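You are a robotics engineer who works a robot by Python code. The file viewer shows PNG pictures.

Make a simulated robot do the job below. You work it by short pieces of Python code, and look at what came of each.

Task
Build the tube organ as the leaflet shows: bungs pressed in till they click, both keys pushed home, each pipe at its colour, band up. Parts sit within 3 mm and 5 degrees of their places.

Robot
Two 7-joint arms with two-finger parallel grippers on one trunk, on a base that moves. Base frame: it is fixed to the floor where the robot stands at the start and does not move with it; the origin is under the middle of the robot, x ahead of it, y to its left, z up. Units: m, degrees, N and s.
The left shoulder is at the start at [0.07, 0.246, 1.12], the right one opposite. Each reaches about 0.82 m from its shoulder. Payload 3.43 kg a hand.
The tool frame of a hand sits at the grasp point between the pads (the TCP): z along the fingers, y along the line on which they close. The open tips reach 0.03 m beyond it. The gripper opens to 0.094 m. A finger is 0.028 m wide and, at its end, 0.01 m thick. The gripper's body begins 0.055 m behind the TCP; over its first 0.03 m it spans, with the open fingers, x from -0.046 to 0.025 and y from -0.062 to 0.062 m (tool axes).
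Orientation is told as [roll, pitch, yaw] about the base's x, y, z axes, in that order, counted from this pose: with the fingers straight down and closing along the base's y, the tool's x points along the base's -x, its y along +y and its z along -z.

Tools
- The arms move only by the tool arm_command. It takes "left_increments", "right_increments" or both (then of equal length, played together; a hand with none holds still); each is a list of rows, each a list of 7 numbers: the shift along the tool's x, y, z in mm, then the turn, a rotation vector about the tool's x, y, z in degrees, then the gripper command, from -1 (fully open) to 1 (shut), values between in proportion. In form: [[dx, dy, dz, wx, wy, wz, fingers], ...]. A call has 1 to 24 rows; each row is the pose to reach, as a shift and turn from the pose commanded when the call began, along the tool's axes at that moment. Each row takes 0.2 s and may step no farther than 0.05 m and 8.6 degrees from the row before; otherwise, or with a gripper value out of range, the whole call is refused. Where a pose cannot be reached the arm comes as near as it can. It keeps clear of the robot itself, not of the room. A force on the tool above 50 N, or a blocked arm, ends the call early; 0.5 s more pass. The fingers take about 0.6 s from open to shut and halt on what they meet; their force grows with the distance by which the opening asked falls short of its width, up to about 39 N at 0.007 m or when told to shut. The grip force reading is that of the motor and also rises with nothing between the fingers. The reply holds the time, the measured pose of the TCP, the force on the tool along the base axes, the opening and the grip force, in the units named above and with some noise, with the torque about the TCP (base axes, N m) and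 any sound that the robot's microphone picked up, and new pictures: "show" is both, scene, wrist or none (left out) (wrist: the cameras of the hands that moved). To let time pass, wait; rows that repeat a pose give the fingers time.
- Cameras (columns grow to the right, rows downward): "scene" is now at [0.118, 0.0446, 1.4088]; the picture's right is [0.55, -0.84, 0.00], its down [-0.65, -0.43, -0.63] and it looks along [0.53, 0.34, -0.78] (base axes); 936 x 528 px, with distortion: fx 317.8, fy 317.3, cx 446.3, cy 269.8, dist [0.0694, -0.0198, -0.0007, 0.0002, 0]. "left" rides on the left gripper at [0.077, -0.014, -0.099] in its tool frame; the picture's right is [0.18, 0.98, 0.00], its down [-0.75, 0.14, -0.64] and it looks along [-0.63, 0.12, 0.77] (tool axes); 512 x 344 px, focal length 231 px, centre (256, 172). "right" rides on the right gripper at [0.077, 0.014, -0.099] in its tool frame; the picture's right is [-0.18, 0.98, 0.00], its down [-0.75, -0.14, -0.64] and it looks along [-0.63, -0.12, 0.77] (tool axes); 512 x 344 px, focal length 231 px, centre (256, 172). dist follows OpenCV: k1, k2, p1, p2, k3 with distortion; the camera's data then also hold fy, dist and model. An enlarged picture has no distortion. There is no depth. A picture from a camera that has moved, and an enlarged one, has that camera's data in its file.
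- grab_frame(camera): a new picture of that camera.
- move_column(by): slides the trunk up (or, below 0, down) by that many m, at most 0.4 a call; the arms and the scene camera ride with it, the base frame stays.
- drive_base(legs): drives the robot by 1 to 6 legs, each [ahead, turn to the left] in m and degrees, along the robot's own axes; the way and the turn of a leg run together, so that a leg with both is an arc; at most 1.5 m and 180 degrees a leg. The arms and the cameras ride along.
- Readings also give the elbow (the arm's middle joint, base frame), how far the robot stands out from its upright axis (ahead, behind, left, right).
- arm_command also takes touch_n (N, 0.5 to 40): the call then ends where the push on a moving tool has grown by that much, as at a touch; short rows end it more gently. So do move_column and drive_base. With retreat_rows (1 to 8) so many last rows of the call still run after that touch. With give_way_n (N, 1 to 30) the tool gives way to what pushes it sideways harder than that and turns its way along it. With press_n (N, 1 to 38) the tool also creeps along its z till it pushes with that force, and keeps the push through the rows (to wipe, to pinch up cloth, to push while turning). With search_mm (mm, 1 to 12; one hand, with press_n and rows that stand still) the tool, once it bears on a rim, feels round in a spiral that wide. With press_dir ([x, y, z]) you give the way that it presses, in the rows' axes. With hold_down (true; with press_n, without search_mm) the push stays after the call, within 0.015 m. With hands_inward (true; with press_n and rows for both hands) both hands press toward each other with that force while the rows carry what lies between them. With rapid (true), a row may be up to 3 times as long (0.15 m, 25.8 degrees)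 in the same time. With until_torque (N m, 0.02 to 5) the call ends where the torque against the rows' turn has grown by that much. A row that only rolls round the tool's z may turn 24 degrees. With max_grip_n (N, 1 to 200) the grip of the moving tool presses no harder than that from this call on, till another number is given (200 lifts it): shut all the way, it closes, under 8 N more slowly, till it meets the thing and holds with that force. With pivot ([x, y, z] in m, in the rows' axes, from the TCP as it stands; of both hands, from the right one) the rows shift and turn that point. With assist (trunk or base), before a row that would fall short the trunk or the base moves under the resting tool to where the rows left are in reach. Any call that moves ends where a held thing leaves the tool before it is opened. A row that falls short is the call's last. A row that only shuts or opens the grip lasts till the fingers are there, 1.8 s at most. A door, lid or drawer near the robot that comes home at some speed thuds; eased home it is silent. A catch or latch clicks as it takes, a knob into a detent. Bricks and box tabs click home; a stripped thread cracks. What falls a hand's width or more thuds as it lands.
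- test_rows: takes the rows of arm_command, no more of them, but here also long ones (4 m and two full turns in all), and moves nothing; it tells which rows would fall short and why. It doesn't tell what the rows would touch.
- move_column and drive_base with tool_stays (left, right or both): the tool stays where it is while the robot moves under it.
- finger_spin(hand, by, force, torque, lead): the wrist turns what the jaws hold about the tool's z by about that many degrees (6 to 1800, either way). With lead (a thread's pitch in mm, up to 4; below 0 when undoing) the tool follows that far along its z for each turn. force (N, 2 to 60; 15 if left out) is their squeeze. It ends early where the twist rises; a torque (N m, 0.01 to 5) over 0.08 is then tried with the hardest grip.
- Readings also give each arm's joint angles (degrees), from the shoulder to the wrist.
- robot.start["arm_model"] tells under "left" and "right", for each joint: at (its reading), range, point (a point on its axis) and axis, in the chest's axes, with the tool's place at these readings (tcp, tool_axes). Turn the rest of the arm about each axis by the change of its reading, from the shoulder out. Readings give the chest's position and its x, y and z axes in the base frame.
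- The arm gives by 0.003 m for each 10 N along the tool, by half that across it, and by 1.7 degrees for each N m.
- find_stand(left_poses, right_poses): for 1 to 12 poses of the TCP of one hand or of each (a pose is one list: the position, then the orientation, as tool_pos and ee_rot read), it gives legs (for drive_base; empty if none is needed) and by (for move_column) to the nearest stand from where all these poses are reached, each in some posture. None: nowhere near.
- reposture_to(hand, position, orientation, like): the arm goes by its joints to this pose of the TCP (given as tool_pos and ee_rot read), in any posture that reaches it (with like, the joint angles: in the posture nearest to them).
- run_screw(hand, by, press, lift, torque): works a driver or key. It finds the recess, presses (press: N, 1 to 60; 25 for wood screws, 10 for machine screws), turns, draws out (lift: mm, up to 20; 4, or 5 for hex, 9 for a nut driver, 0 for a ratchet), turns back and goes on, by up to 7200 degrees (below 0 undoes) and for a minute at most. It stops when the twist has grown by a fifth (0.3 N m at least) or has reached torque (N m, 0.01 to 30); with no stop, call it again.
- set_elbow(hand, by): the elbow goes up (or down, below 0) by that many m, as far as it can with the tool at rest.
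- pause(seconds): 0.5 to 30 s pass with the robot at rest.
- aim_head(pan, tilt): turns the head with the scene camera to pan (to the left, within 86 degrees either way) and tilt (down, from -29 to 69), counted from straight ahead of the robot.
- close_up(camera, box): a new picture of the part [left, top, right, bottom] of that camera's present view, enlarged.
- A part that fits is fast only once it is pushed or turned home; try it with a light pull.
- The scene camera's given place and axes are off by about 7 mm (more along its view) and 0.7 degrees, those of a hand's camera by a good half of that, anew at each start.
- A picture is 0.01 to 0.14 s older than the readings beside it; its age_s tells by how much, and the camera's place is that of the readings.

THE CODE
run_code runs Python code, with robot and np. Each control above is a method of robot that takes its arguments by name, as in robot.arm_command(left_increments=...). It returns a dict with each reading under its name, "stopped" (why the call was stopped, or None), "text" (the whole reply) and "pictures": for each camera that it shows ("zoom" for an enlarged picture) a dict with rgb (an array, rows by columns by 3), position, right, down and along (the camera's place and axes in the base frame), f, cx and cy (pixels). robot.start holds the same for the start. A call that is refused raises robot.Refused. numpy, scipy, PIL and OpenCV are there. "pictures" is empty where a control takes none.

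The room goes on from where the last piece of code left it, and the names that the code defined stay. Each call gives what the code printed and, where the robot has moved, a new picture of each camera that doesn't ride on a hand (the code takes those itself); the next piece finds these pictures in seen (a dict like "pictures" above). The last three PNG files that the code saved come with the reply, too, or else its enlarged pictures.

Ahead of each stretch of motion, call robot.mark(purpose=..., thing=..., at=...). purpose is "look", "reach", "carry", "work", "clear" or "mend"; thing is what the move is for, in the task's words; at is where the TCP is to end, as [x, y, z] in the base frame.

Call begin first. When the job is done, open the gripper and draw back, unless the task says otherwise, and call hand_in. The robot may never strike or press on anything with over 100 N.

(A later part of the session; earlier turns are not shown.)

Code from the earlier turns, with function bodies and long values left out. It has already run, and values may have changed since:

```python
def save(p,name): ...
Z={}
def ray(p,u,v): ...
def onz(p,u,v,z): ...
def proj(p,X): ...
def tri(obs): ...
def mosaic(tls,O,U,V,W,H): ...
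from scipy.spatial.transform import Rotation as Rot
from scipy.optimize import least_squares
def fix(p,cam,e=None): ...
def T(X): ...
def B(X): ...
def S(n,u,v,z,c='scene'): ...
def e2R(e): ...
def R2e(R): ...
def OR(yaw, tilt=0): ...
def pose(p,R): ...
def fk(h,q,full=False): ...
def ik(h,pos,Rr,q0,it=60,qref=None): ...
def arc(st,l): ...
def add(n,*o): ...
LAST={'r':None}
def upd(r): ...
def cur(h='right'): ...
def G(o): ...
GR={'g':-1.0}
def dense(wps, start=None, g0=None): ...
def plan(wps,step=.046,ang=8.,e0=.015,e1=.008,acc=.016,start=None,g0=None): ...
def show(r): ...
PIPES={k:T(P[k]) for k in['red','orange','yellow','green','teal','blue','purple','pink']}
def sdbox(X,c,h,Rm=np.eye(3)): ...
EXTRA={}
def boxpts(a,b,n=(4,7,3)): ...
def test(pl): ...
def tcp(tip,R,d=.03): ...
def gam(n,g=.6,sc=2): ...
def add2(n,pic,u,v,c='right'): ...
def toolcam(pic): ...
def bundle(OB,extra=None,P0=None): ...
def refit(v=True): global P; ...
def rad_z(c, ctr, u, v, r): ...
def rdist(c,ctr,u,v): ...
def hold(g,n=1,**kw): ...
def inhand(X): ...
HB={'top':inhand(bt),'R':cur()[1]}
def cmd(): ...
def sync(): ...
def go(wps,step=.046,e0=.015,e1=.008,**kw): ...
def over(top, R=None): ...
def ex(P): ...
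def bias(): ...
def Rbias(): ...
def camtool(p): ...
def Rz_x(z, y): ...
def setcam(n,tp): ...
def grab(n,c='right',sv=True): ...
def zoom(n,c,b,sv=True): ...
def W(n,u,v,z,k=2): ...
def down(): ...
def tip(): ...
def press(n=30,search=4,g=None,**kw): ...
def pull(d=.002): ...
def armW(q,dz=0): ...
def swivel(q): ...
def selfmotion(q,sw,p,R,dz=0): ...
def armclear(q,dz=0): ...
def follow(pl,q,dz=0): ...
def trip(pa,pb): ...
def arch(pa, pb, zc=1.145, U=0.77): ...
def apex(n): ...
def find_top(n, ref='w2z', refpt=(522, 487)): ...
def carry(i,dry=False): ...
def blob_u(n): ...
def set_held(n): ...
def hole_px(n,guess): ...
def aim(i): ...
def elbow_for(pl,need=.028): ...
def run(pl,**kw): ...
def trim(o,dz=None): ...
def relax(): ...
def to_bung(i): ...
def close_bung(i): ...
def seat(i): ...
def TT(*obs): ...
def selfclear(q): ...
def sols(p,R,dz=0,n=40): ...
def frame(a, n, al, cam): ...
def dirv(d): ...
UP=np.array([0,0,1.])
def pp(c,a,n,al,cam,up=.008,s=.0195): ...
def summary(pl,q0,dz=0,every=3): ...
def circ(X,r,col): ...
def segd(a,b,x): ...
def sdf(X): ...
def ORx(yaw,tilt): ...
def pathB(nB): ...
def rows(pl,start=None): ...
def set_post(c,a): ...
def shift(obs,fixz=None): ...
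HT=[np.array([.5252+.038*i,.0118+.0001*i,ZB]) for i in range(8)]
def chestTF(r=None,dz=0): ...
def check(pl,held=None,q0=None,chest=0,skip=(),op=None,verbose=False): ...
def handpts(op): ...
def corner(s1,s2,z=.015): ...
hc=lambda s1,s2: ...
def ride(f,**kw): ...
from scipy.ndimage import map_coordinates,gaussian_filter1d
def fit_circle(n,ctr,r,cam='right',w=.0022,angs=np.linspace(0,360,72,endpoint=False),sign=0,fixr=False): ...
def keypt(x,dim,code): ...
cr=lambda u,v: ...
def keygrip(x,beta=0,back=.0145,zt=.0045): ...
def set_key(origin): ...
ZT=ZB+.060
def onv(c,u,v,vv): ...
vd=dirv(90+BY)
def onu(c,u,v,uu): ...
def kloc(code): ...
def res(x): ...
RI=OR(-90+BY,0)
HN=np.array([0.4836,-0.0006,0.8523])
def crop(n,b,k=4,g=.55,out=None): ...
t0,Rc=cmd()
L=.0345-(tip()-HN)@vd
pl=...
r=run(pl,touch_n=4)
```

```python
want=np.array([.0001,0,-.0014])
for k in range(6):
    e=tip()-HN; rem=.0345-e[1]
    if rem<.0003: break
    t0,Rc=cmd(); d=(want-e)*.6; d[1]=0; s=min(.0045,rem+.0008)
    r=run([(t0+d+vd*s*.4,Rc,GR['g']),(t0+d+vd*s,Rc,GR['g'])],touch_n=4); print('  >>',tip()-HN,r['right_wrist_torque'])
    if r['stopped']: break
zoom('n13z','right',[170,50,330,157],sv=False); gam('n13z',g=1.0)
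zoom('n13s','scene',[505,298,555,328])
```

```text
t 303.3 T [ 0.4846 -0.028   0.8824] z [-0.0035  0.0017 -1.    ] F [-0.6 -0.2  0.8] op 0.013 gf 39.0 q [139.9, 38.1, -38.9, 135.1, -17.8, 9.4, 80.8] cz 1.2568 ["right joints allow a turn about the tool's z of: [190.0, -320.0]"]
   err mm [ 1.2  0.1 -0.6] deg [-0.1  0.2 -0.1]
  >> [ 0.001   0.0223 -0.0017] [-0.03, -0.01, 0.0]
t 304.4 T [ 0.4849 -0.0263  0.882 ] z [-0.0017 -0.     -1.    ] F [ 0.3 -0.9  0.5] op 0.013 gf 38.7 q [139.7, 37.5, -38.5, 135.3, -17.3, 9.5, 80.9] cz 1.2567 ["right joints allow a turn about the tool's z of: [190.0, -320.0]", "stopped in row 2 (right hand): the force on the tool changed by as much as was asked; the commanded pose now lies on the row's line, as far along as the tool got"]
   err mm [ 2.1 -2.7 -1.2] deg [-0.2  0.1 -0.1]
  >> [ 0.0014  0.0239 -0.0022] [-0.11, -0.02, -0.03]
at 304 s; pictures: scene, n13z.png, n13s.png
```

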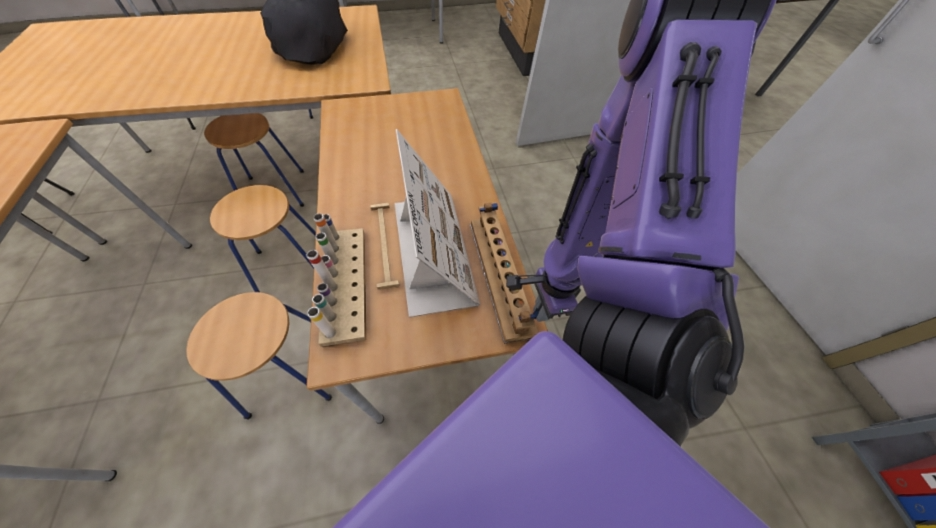

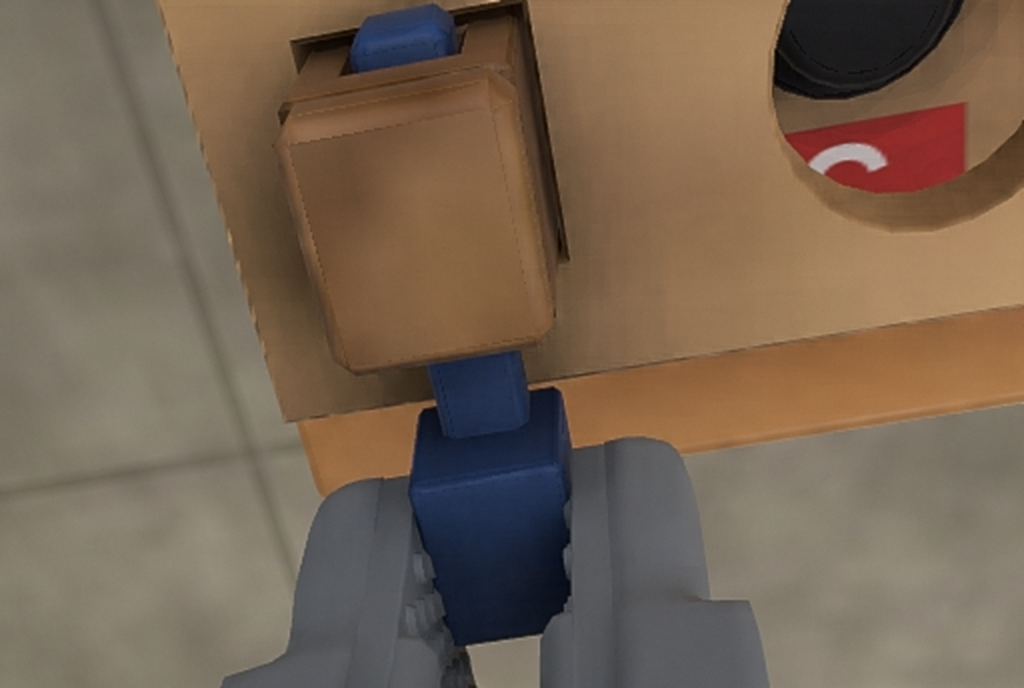

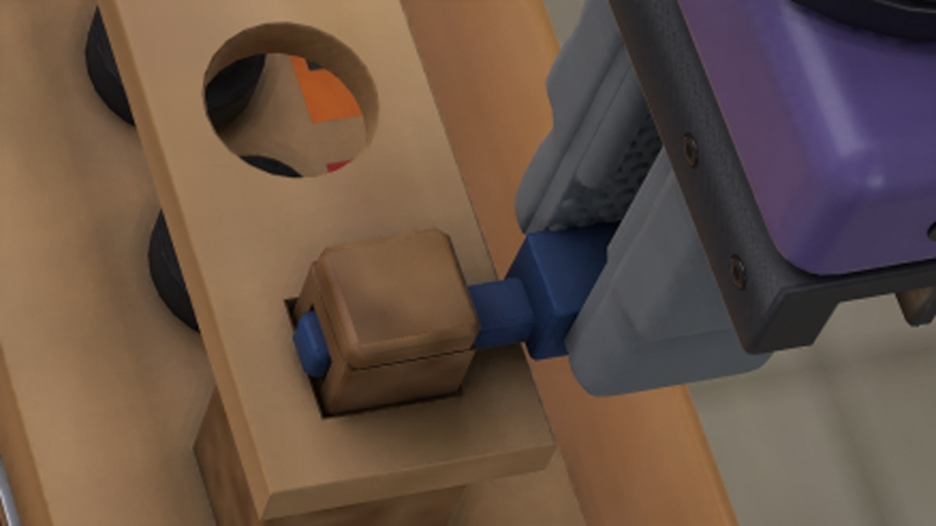

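```python
t0,Rc=cmd(); d=np.array([-.0009,0,.0012])
r=run([(t0+d,Rc,GR['g']),(t0+d+vd*.002,Rc,GR['g']),(t0+d+vd*.005,Rc,GR['g'])],touch_n=4); print('  >>',tip()-HN,r['right_wrist_torque'])
if not r['stopped']:
    t0,Rc=cmd(); e=tip()-HN; rem=.0345-e[1]+.002; d=(want-e)*.3; d[1]=0
    r=run([(t0+d+vd*rem*f,Rc,GR['g']) for f in(.35,.7,1)],touch_n=4); print('  >>',tip()-HN,r['right_wrist_torque'])
zoom('n14z','right',[170,50,330,157],sv=False); gam('n14z',g=1.0)
zoom('n14s','scene',[505,298,555,328])
```

```text
t 305.8 T [ 0.4817 -0.0252  0.8847] z [ 0.007  -0.0017 -1.    ] F [ 2.1 -1.4  1.7] op 0.013 gf 38.6 q [139.9, 37.3, -38.6, 136.1, -17.3, 10.6, 80.6] cz 1.2568 ["right joints allow a turn about the tool's z of: [190.0, -320.0]", "stopped in row 3 (right hand): the force on the tool changed by as much as was asked; the commanded pose now lies on the row's line, as far along as the tool got"]
   err mm [-2.2 -3.9  1.5] deg [-0.1 -0.5 -0.2]
  >> [-0.0013  0.0249  0.0004] [-0.12, -0.07, -0.06]
at 306 s; pictures: scene, n14z.png, n14s.png
```

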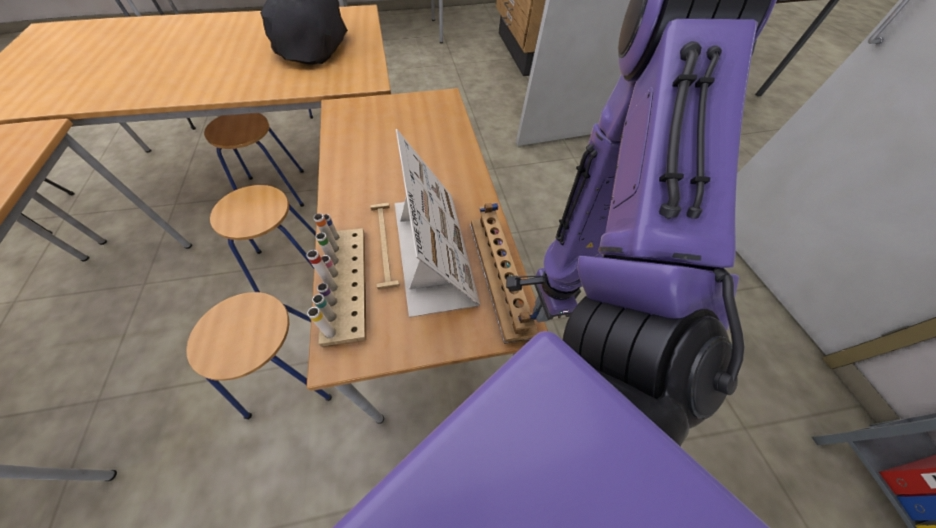

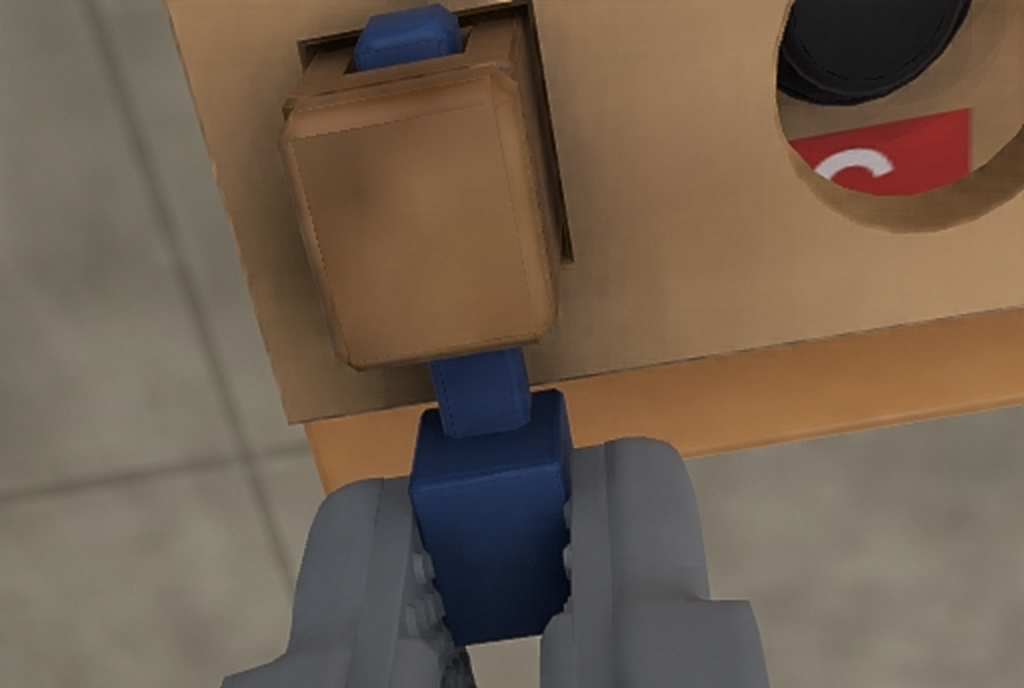

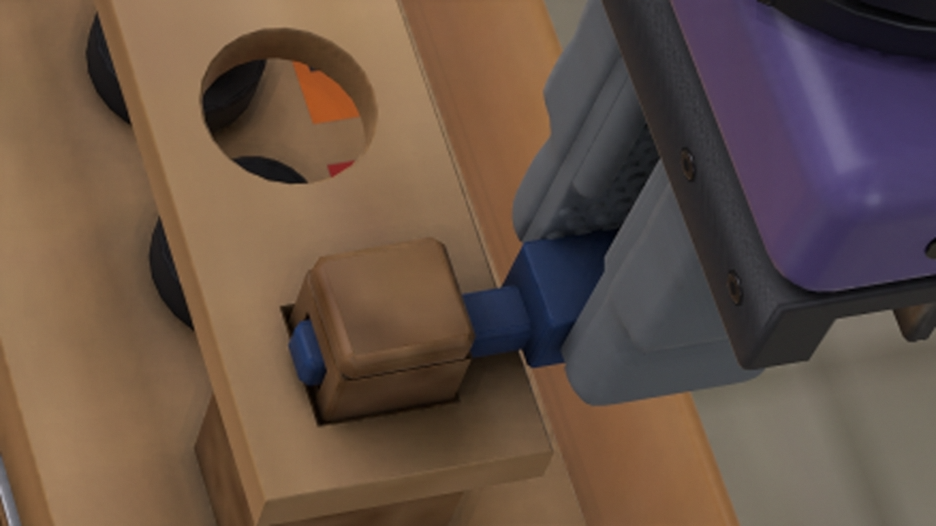

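```python
robot.mark(purpose='mend',thing='near key',at=list(B(cur()[0]+[.002,-.023,-.002])))
t0,Rc=cmd(); d=np.array([.0012,-.0022,-.0012]); go_=G(.024)
r=run([(t0+d,Rc,1.0),(t0+d,Rc,go_),(t0+d,Rc,go_),(t0+d-vd*.010,RI,go_),(t0+d-vd*.021,RI,go_)])
print(tip()-HN)
zoom('n15z','right',[170,30,330,137],sv=False); gam('n15z',g=1.0)
zoom('n15s','scene',[505,298,555,328])
```

```text
t 307.5 T [ 0.4815 -0.047   0.883 ] z [-0.007   0.0052 -1.    ] F [ 0.4 -0.8 -0.2] op 0.0238 gf 0.1 q [143.2, 41.0, -43.6, 133.9, -19.7, 7.5, 79.2] cz 1.2567 ["right joints allow a turn about the tool's z of: [190.0, -320.0]"]
   err mm [-1.5  1.4 -0.5] deg [0.3 0.4 0.1]
[-0.0021  0.0033 -0.0009]
at 307 s; pictures: scene, n15z.png, n15s.png
```

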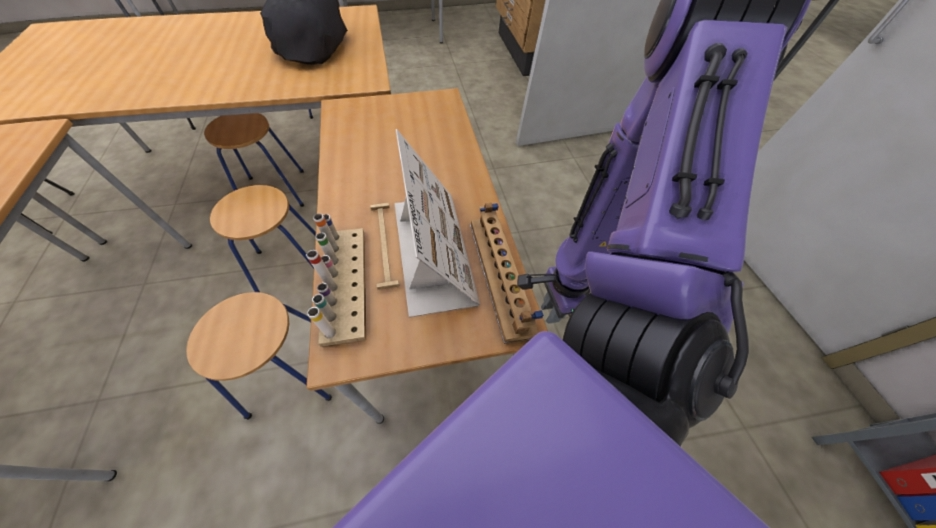

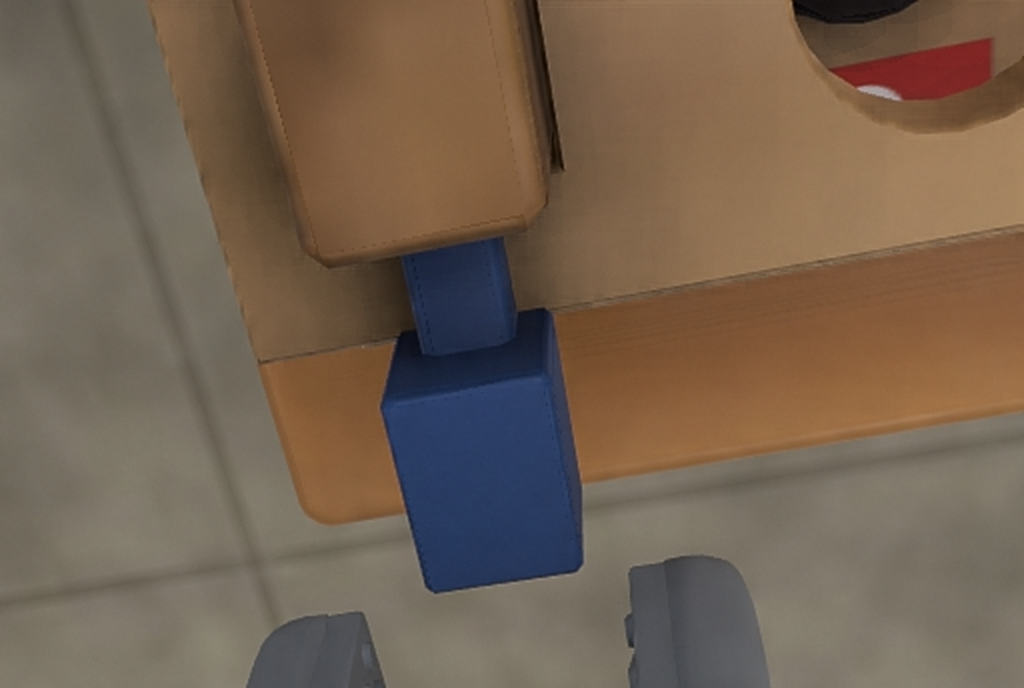

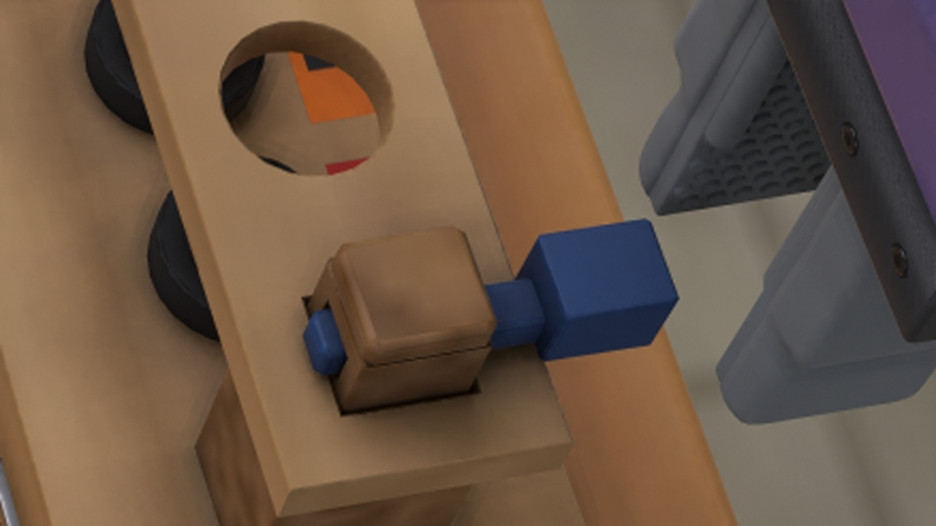

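```python
print(W('n15z',432,592,.862),W('n15z',582,570,.862),W('n15z',330,266,.865),W('n15z',525,229,.865))
t0,Rc=cmd()
robot.mark(purpose='work',thing='near key',at=list(B(np.array([.4836,-.0298,.883]))))
r=hold(1.0,1)
pl=[(t0+[.0004,0,0]+vd*s,RI,1.0) for s in np.linspace(.004,.0215,6)]
r=run(pl,touch_n=3); print(r['right_wrist_torque'])
zoom('n16z','right',[170,30,330,137],sv=False); gam('n16z',g=1.0)
zoom('n16s','scene',[505,298,555,328])
```

```text
[ 0.4771 -0.0298  0.862 ] [ 0.4904 -0.0299  0.862 ] [ 0.4762 -0.0009  0.865 ] [ 0.4909 -0.0009  0.865 ]
t 308.0 T [ 0.4815 -0.0473  0.8829] z [-0.007   0.0052 -1.    ] F [ 0.1 -0.3 -0.8] op 0.0001 gf 30.4 q [143.2, 41.1, -43.7, 133.8, -19.7, 7.5, 79.1] cz 1.2568 ["right joints allow a turn about the tool's z of: [190.0, -320.0]"]
t 310.1 T [ 0.4833 -0.0268  0.8837] z [-0.007   0.0035 -1.    ] F [-0.2 -1.  -0.5] op 0.0001 gf 30.7 q [140.3, 38.2, -39.0, 135.2, -16.9, 8.9, 80.2] cz 1.2567 ["right joints allow a turn about the tool's z of: [190.0, -320.0]", "stopped in row 6 (right hand): the force on the tool changed by as much as was asked; the commanded pose now lies on the row's line, as far along as the tool got"]
   err mm [0.  0.1 0.2] deg [0.2 0.4 0.1]
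[-0.05, 0.0, 0.0]
at 310 s; pictures: scene, n16z.png, n16s.png
```

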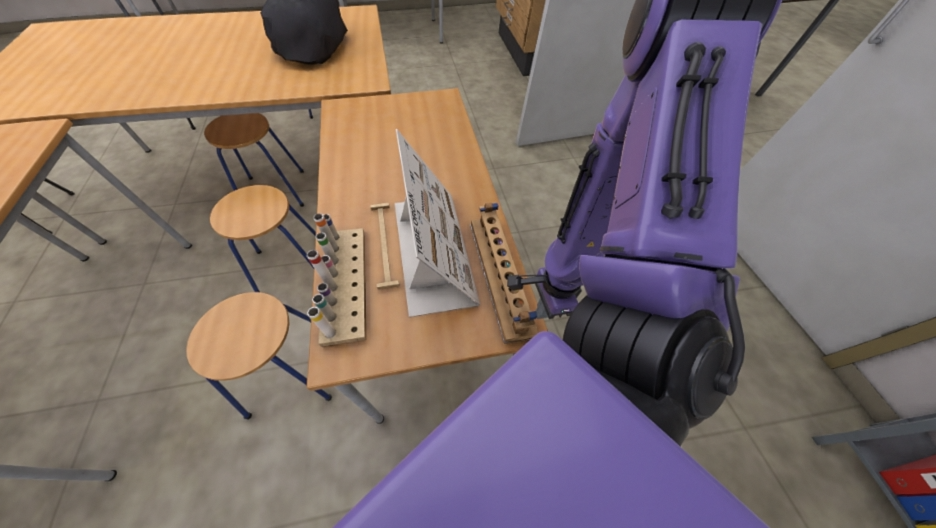

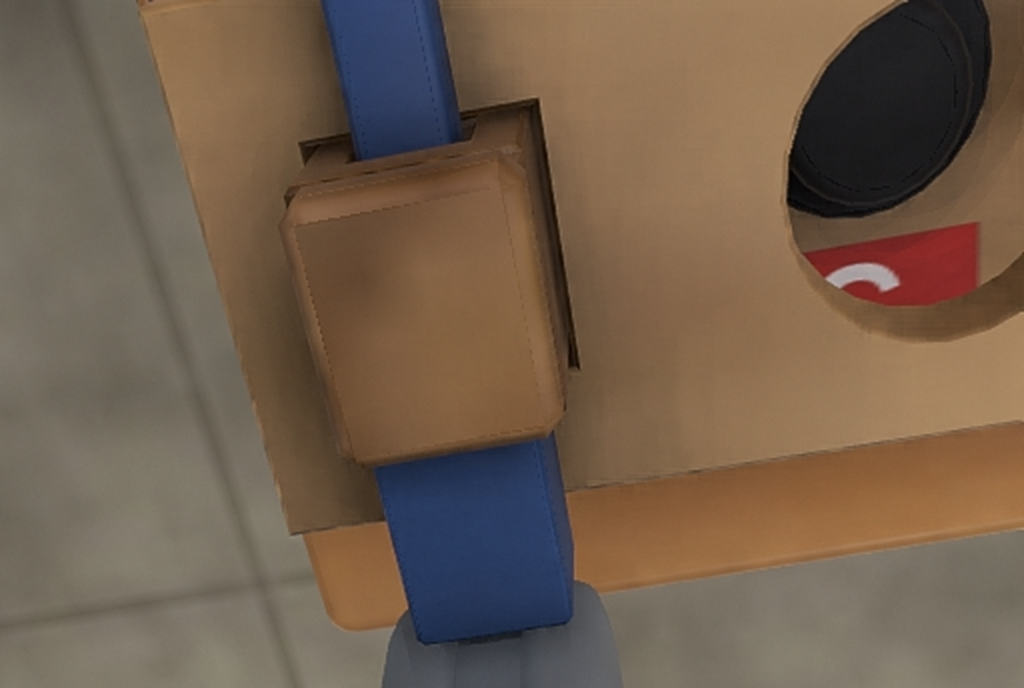

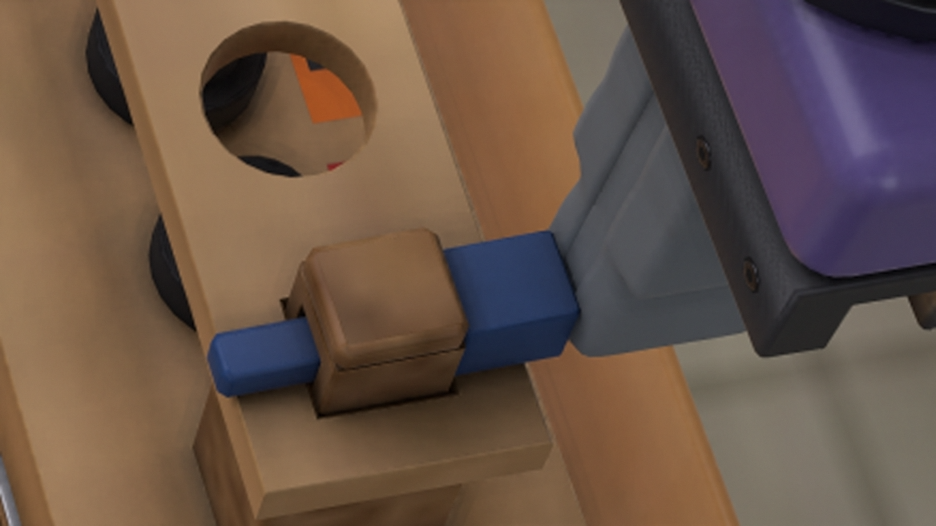

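```python
PIPES.update({k:np.array(v) for k,v in dict(red=(0.6887,0.4722,0.936),orange=(0.8207,0.4693,0.918),yellow=(0.5547,0.475,0.9045),green=(0.7766,0.470,0.894),teal=(0.600,0.474,0.8816),blue=(0.862,0.4665,0.872),purple=(0.6433,0.4727,0.860),pink=(0.7335,0.4712,0.8533)).items()})
EXTRA['keyN']=(np.array([.4836,.008,.855]),np.array([.007,.027,.008])); EXTRA['keyF']=(np.array([.8338,.009,.855]),np.array([.007,.027,.008]))
ZR=.765
def gpose(name,R): return PIPES[name]-[0,0,.018]-.012*T(R[:,2])
def heldpipe(name,R,p=None):
    p=gpose(name,R) if p is None else p; t=PIPES[name]; a=np.linspace(0,6.28,10,endpoint=False)
    X=np.vstack([np.c_[t[0]+.0125*np.cos(a),t[1]+.0125*np.sin(a),np.full(10,z)] for z in np.linspace(ZR,t[2],10)])
    return B(X-p)@R
p0=cmd()[0]; Rp=OR(-55,-18); gp=gpose('red',Rp); print(gp)
wps=[(p0+[0,-.014,.002],RI,None,.008),(p0+[.03,-.016,.06],OR(-85,-4),None,.03),(np.array([.575,.10,1.07]),OR(-70,-14),G(.05),.08),(np.array([.63,.27,1.115]),OR(-60,-18),None,.08),(gp+[0,0,.10],Rp,None,.05),(gp,Rp,None)]
pl=plan(wps,start=cmd(),e0=.008,e1=.008)
check(pl); qe=summary(pl,LAST['r']['right_joint angles'],every=2); print(test(pl))
Rh=OR(-15,-18); H=heldpipe('red',Rp); bot=H[:10].mean(0); hv=np.array([.5259,.0118,ZT+.012])-T(Rh@bot); print(hv,bot)
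wps=[(gp+[0,0,.06],Rp,None,.03),(np.array([.60,.37,1.06]),OR(-45,-18),None,.06),(np.array([.52,.27,1.07]),OR(-35,-18),None,.06),(hv+[0,.03,.04],Rh,None,.03),(hv,Rh,None)]
pl2=plan(wps,start=(gp,Rp),g0=1.); check(pl2,held=H,q0=qe,op=.025,skip=('red',)); q2=summary(pl2,qe,every=2)
```

```text
[0.6908 0.4692 0.9294]
19 rows; close: {'red': (0.013, 18), 'postN': (0.025, 0), 'rail': (0.021, 0), 'keyN': (0.009, 0)} d 0.292 0.596 ikerr 0.0011 qend [100.  -2.  14.  47.  23. -63. 103.] maxdq 12.0
0 [ 0.4851 -0.0403  0.889 ] [144.  39. -43. 135. -18.   7.  80.] sw -2 leaf 0.224 self 0.163 e 0.0
2 [ 0.5179 -0.0305  0.9531] [163.  35. -50. 135. -18. -12.  81.] sw 9 leaf 0.251 self 0.162 e 0.0
4 [0.546  0.0327 1.0105] [170.  28. -40. 135.  -8. -28.  84.] sw 14 leaf 0.233 self 0.15 e 0.0
6 [0.5739 0.1016 1.0609] [170.  22. -27. 130.   8. -41.  83.] sw 15 leaf 0.223 self 0.138 e 0.0
8 [0.6013 0.1814 1.0915] [165.  20. -13. 121.  13. -49.  90.] sw 15 leaf 0.207 self 0.129 e 0.0
10 [0.6284 0.266  1.1027] [154.  17.  -0. 108.  18. -55.  95.] sw 15 leaf 0.195 self 0.114 e 0.0
12 [0.6541 0.3489 1.0811] [140.  11.   8.  92.  21. -57. 100.] sw 14 leaf 0.178 self 0.089 e 0.0
14 [0.6784 0.4285 1.0468] [124.   4.  13.  71.  23. -63. 104.] sw 13 leaf 0.18 self 0.068 e 0.0
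16 [0.6908 0.4692 0.9757] [108.  -1.  14.  53.  24. -65. 105.] sw 13 leaf 0.149 self 0.064 e 0.0
18 [0.6908 0.4692 0.9294] [100.  -2.  14.  47.  23. -63. 103.] sw 14 leaf 0.116 self 0.065 e 0.0
every row is in reach
[0.5295 0.0108 1.0232] [-0.0473 -0.      0.1575]
15 rows; close: {'table': (0.027, 0), 'purple': (0.012, 2), 'pink': (0.02, 0), 'postN': (0.017, 14), 'rail': (0.012, 14), 'keyN': (0.023, 14)} d 0.312 0.591 ikerr 0.001 qend [166.  27. -38. 129.  -3. -50.  29.] maxdq 17.0
0 [0.6908 0.4692 0.9519] [104.  -2.  14.  50.  23. -64. 104.] sw 13 leaf 0.132 self 0.065 e 0.0
2 [0.6601 0.4356 1.0133] [121.   2.  14.  72.  22. -59. 100.] sw 14 leaf 0.159 self 0.066 e 0.0
4 [0.6053 0.3747 1.0515] [137.   8.  13.  96.  18. -54.  92.] sw 15 leaf 0.161 self 0.08 e 0.0
6 [0.5492 0.3056 1.0663] [151.  14.  10. 116.  13. -49.  84.] sw 17 leaf 0.158 self 0.102 e 0.0
8 [0.5224 0.2206 1.0685] [161.  21.  -1. 128.   5. -49.  74.] sw 20 leaf 0.165 self 0.127 e 0.0
10 [0.5258 0.1302 1.0659] [170.  27. -17. 132.  -3. -55.  61.] sw 22 leaf 0.195 self 0.145 e 0.0
12 [0.5292 0.0422 1.0573] [170.  22. -34. 131.   2. -55.  34.] sw 12 leaf 0.239 self 0.139 e 0.0
14 [0.5295 0.0108 1.0232] [166.  27. -38. 129.  -3. -50.  29.] sw 12 leaf 0.242 self 0.148 e 0.0
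at 310 s; pictures: scene
```

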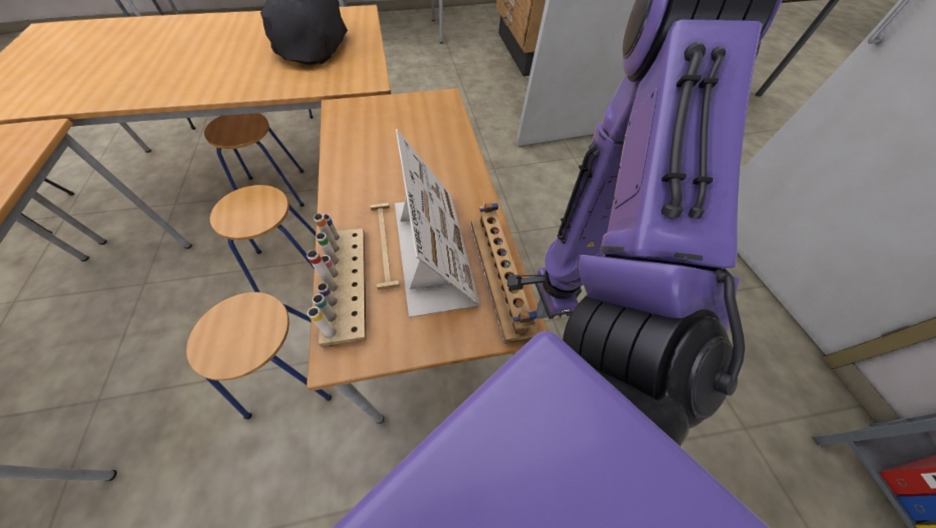

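```python
robot.mark(purpose='clear',thing='near key',at=list(B(pl[1][0])))
robot.mark(purpose='reach',thing='red pipe',at=list(B(gp)))
r=run(pl)
grab('r1'); gam('r1')
zoom('r1s','scene',[470,190,590,350])
```

```text
t 314.5 T [0.6906 0.4691 0.9313] z [-0.1756  0.2563 -0.9505] F [-0.4 -0.6 -0.6] op 0.0496 gf 0.1 q [101.2, -2.9, 11.4, 48.0, 26.3, -62.7, 101.7] cz 1.2565 ["right joints allow a turn about the tool's z of: [80.0, -300.0]"]
   err mm [-0.2 -0.1  1.9] deg [ 0.2 -0.1 -0. ]
at 314 s; pictures: scene, r1.png, r1s.png
```

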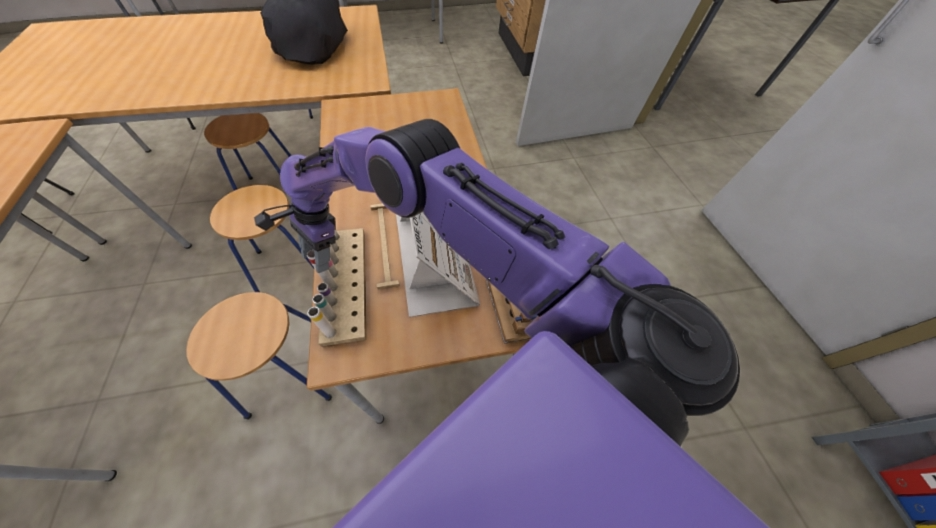

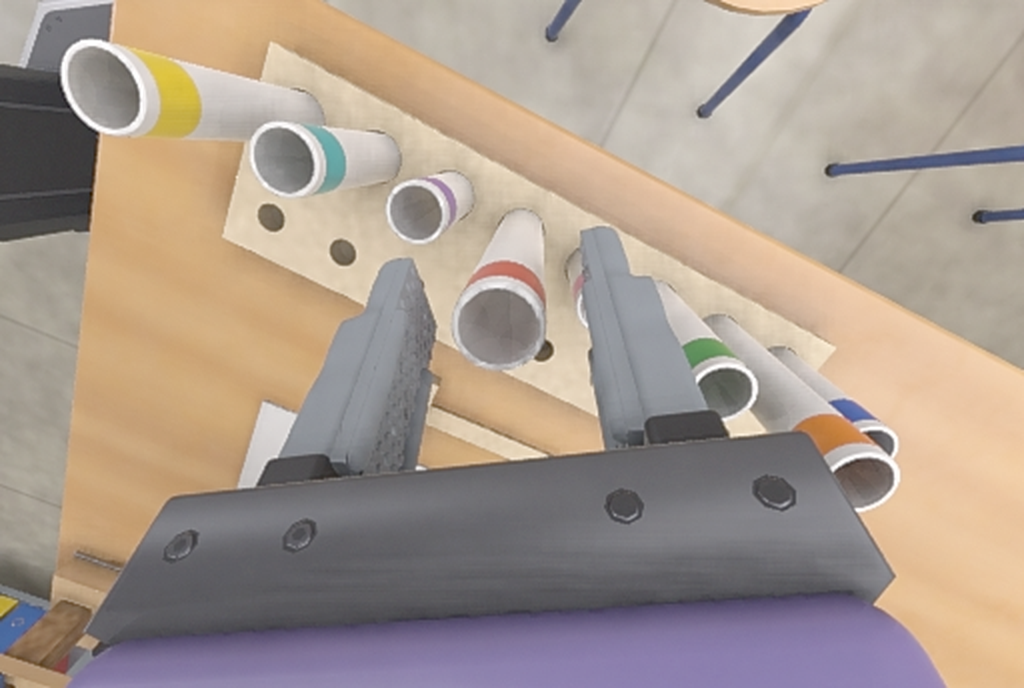

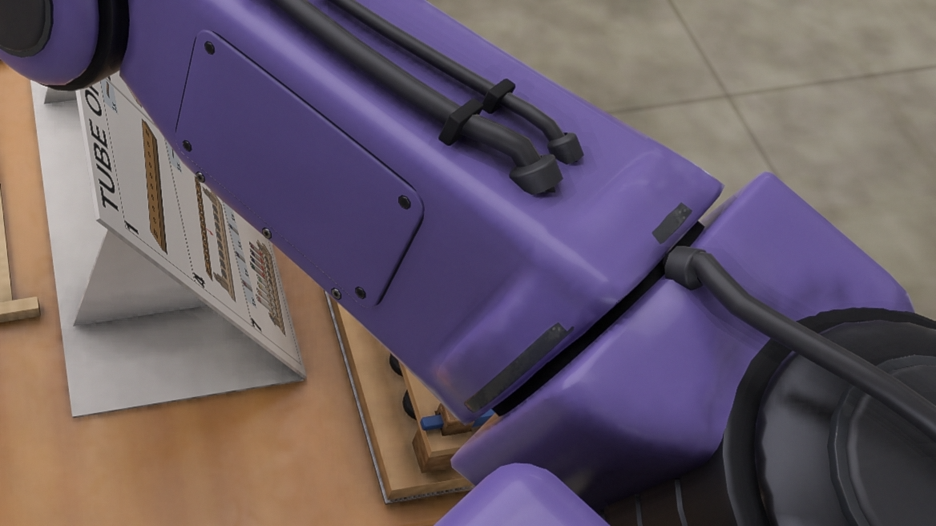

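```python
zoom('r2','right',[190,85,310,200],sv=False); gam('r2',g=.9)
def fit_rim(n,ctr,r=.0125,cam='right',w=.003,angs=np.linspace(0,360,72,endpoint=False),sign=0,fz=True):
    # fit a level circle of known radius (x,y,z free) to edges
    c=fix(Z[n],cam); im=Z[n]['rgb'].astype(float).min(2); ctr=np.array(ctr,float); z0=ctr[2]
    for it in range(3):
        rs=np.linspace(r-w,r+w,45); uvs=[]
        for a in np.radians(angs):
            X=ctr+np.c_[rs*np.cos(a),rs*np.sin(a),0*rs]; uv=proj(c,B(X))-.5
            if uv.min()<0 or uv[:,0].max()>im.shape[1]-1 or uv[:,1].max()>im.shape[0]-1: continue
            pr=map_coordinates(im,[uv[:,1],uv[:,0]],order=1); g=gaussian_filter1d(pr,2,order=1); g=np.abs(g) if sign==0 else sign*g
            k=np.argmax(g[2:-2])+2; uvs.append(uv[k]+.5)
        f=least_squares(lambda x:np.r_[[np.linalg.norm(T(onz(c,u,v,x[2]))[:2]-x[:2])-r for u,v in uvs],0 if fz else (x[2]-z0)*10],ctr,loss='cauchy',f_scale=.0002,x_scale=.001)
        ctr=f.x; w=max(w*.6,.001)
    return ctr,float(np.median(np.abs(f.fun)))
print(fit_rim('r2',PIPES['red'],sign=-1))
print(fit_circle('r2',PIPES['red'],.0125,sign=-1),fit_circle('r2',PIPES['red'],.0105,sign=1,w=.0018))
zoom('r3','right',[20,10,260,130],sv=False)
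for k in['yellow','teal','purple']: print(k,PIPES[k],fit_circle('r3',PIPES[k],.0125,sign=-1,w=.003),fit_circle('r3',PIPES[k],.0105,sign=1,w=.003))
print(inhand(PIPES['red']))
```

```text
(array([0.6887, 0.4739, 0.9362]), 0.00017913559469653895)
(array([0.6888, 0.4738, 0.936 ]), np.float64(0.012521066324858028), 0.0001956273130123646) (array([0.6889, 0.4729, 0.936 ]), np.float64(0.010496280706142913), 3.9736101393262994e-05)
yellow [0.5547 0.475  0.9045] (array([0.5528, 0.4745, 0.9045]), np.float64(0.012470237484297084), 0.000974566294891923) (array([0.5573, 0.4745, 0.9045]), np.float64(0.009539888067577376), 0.0006193902789378798)
teal [0.6    0.474  0.8816] (array([0.6025, 0.4752, 0.8816]), np.float64(0.01206448376437794), 5.414250518771986e-05) (array([0.6025, 0.475 , 0.8816]), np.float64(0.010453015572542872), 6.898204157344216e-05)
purple [0.6433 0.4727 0.86  ] (array([0.6462, 0.4746, 0.86  ]), np.float64(0.012475367797391357), 0.00013365676624023902) (array([0.6457, 0.474 , 0.86  ]), np.float64(0.010467001748977137), 6.183040076310469e-05)
[ 0.0049  0.0003 -0.0033]
at 314 s; pictures: r2.png
```

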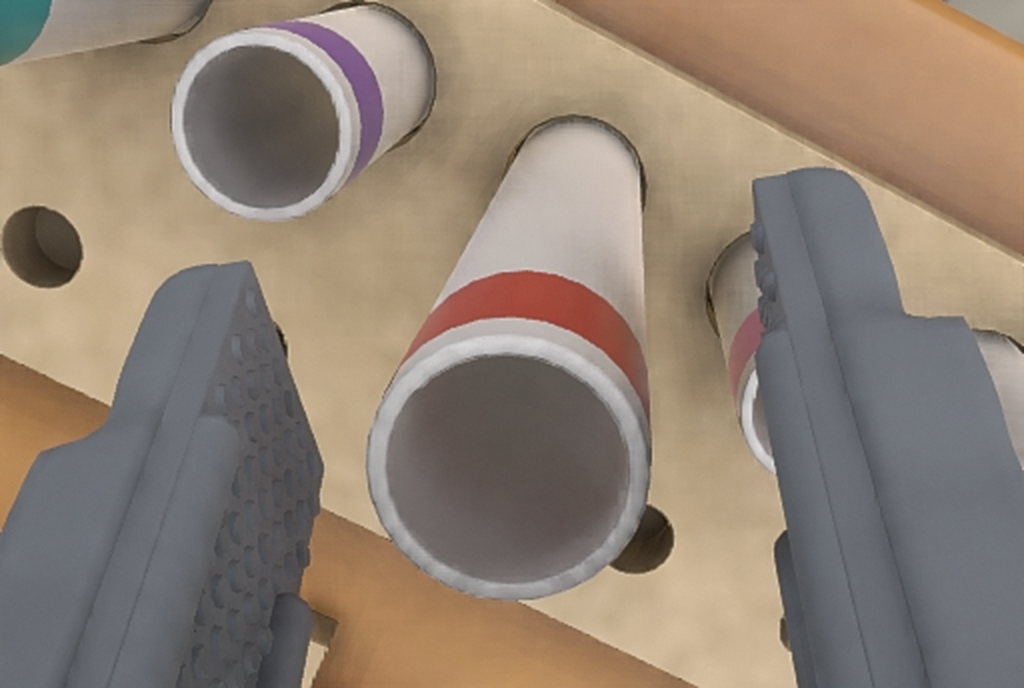

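```python
PIPES['red']=np.array([.6889,.4729,.936])
PIPES['teal'][:2]=[.602,.4748]; PIPES['purple'][:2]=[.6452,.4738]; PIPES['yellow'][:2]=[.557,.4755]
r=hold(1.0,1); 
if r['right_gripper_force']<30: r=hold(1.0,1)
zoom('r4','right',[190,85,310,200],sv=False); gam('r4',g=.9)
print(fit_rim('r4',PIPES['red'],r=.0105,sign=1,w=.0018))
print(fit_circle('r4',[.689,.473,.781],.0135,sign=0,w=.003,angs=np.linspace(50,190,30)))
```

```text
t 315.2 T [0.691  0.4699 0.9305] z [-0.1756  0.2563 -0.9505] F [ 0.4 -0.2  0.2] op 0.0254 gf 39.5 q [101.3, -3.0, 11.4, 48.2, 26.3, -62.5, 101.7] cz 1.2565 ["right joints allow a turn about the tool's z of: [80.0, -300.0]"]
(array([0.6888, 0.4733, 0.9353]), 8.213884412434404e-05)
(array([0.6907, 0.4732, 0.781 ]), np.float64(0.013403646695957536), 0.00014333340575973727)
at 315 s; pictures: scene, r4.png
```

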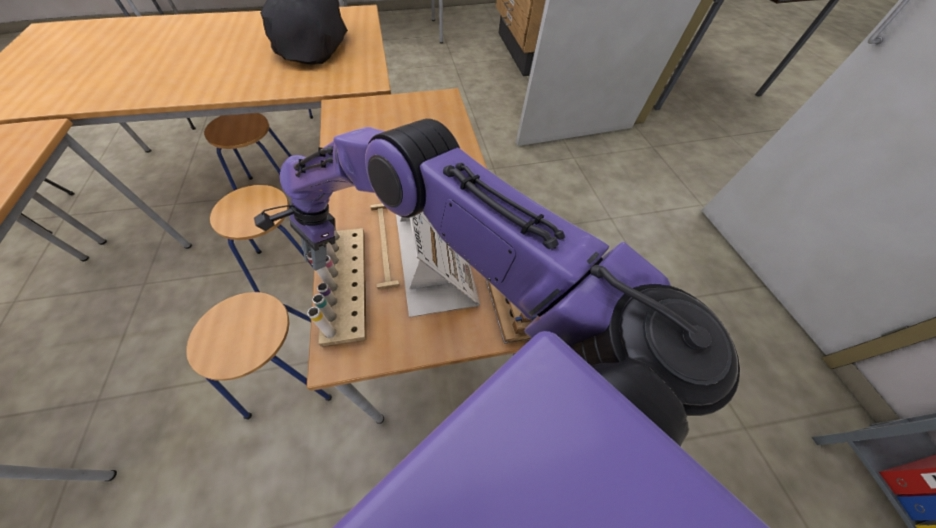

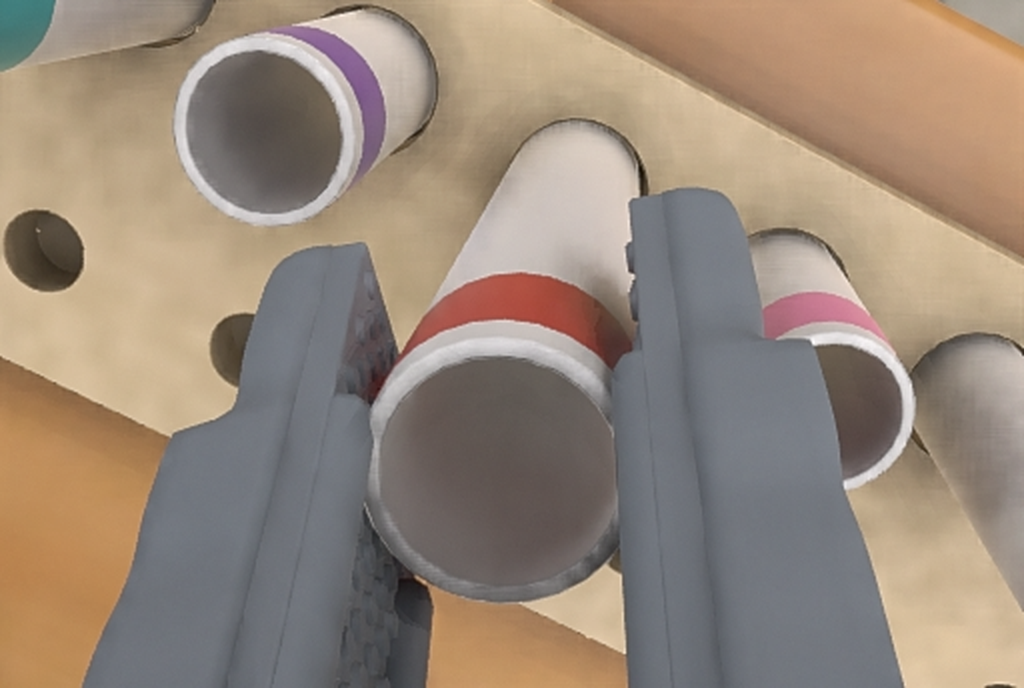

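```python
def set_pipe(top,bot):
    HB['ptop']=inhand(top); HB['top']=inhand(bot)
def upright(R):
    a=R@(HB['ptop']-HB['top']); a/=np.linalg.norm(a); w=np.cross(a,UP); return Rot.from_rotvec(w/np.linalg.norm(w)*np.arcsin(np.linalg.norm(w))).as_matrix()@R
def heldpts():
    a=HB['ptop']-HB['top']; a/=np.linalg.norm(a); e1=np.cross(a,[0,1,0]); e1/=np.linalg.norm(e1); e2=np.cross(a,e1); an=np.linspace(0,6.28,10,endpoint=False)
    return np.vstack([c+.0125*(np.outer(np.cos(an),e1)+np.outer(np.sin(an),e2)) for c in np.linspace(HB['top'],HB['ptop'],10)])
HR=[np.array([h[0]+.0005,h[1]-.0004,ZT]) for h in HT]
set_pipe([.6888,.4733,.9355],[.6903,.4732,ZR]); PL={'red':PIPES.pop('red')}
Rh=upright(OR(-20,-18)); hv=over(HR[0]+[0,0,.012],Rh); p0,Rp=cmd()
wps=[(p0+[0,0,.055],Rp,None,.025),(np.array([.635,.375,1.045]),OR(-47,-18),None,.06),(np.array([.517,.275,1.07]),OR(-35,-18),None,.06),(hv+[0,.03,.04],Rh,None,.03),(hv,Rh,None)]
pl=plan(wps,start=cmd(),e0=.008,e1=.006); check(pl,held=heldpts(),op=.025); t=test(pl); print(t)
if t.startswith('every'):
    robot.mark(purpose='carry',thing='red pipe',at=list(B(over(HR[0]*[1,1,0]+[0,0,.795],Rh))))
    r=run(pl); print(tip()-HR[0])
    zoom('r5','right',[190,85,310,200],sv=False); gam('r5',g=.9)
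    zoom('r5s','scene',[490,270,560,320])
```

```text
16 rows; close: {'table': (0.018, 0), 'purple': (0.016, 2), 'pink': (0.02, 0), 'postN': (0.017, 15), 'rail': (0.012, 15), 'keyN': (0.023, 15)} d 0.31 0.592 ikerr 0.0007 qend [166.  27. -39. 128.  -0. -50.  32.] maxdq 14.0
every row is in reach
t 319.0 T [0.529  0.0098 1.0251] z [-0.3012  0.1049 -0.9478] F [ 1.  -0.4 -0.5] op 0.025 gf 39.6 q [160.2, 20.0, -40.0, 128.6, 13.3, -49.0, 19.2] cz 1.2569 ["right joints allow a turn about the tool's z of: [190.0, -210.0]"]
   err mm [-0.5 -0.1  0.8] deg [-0.   0.2 -0.1]
[-0.0011 -0.0002  0.0128]
at 319 s; pictures: scene, r5.png, r5s.png
```

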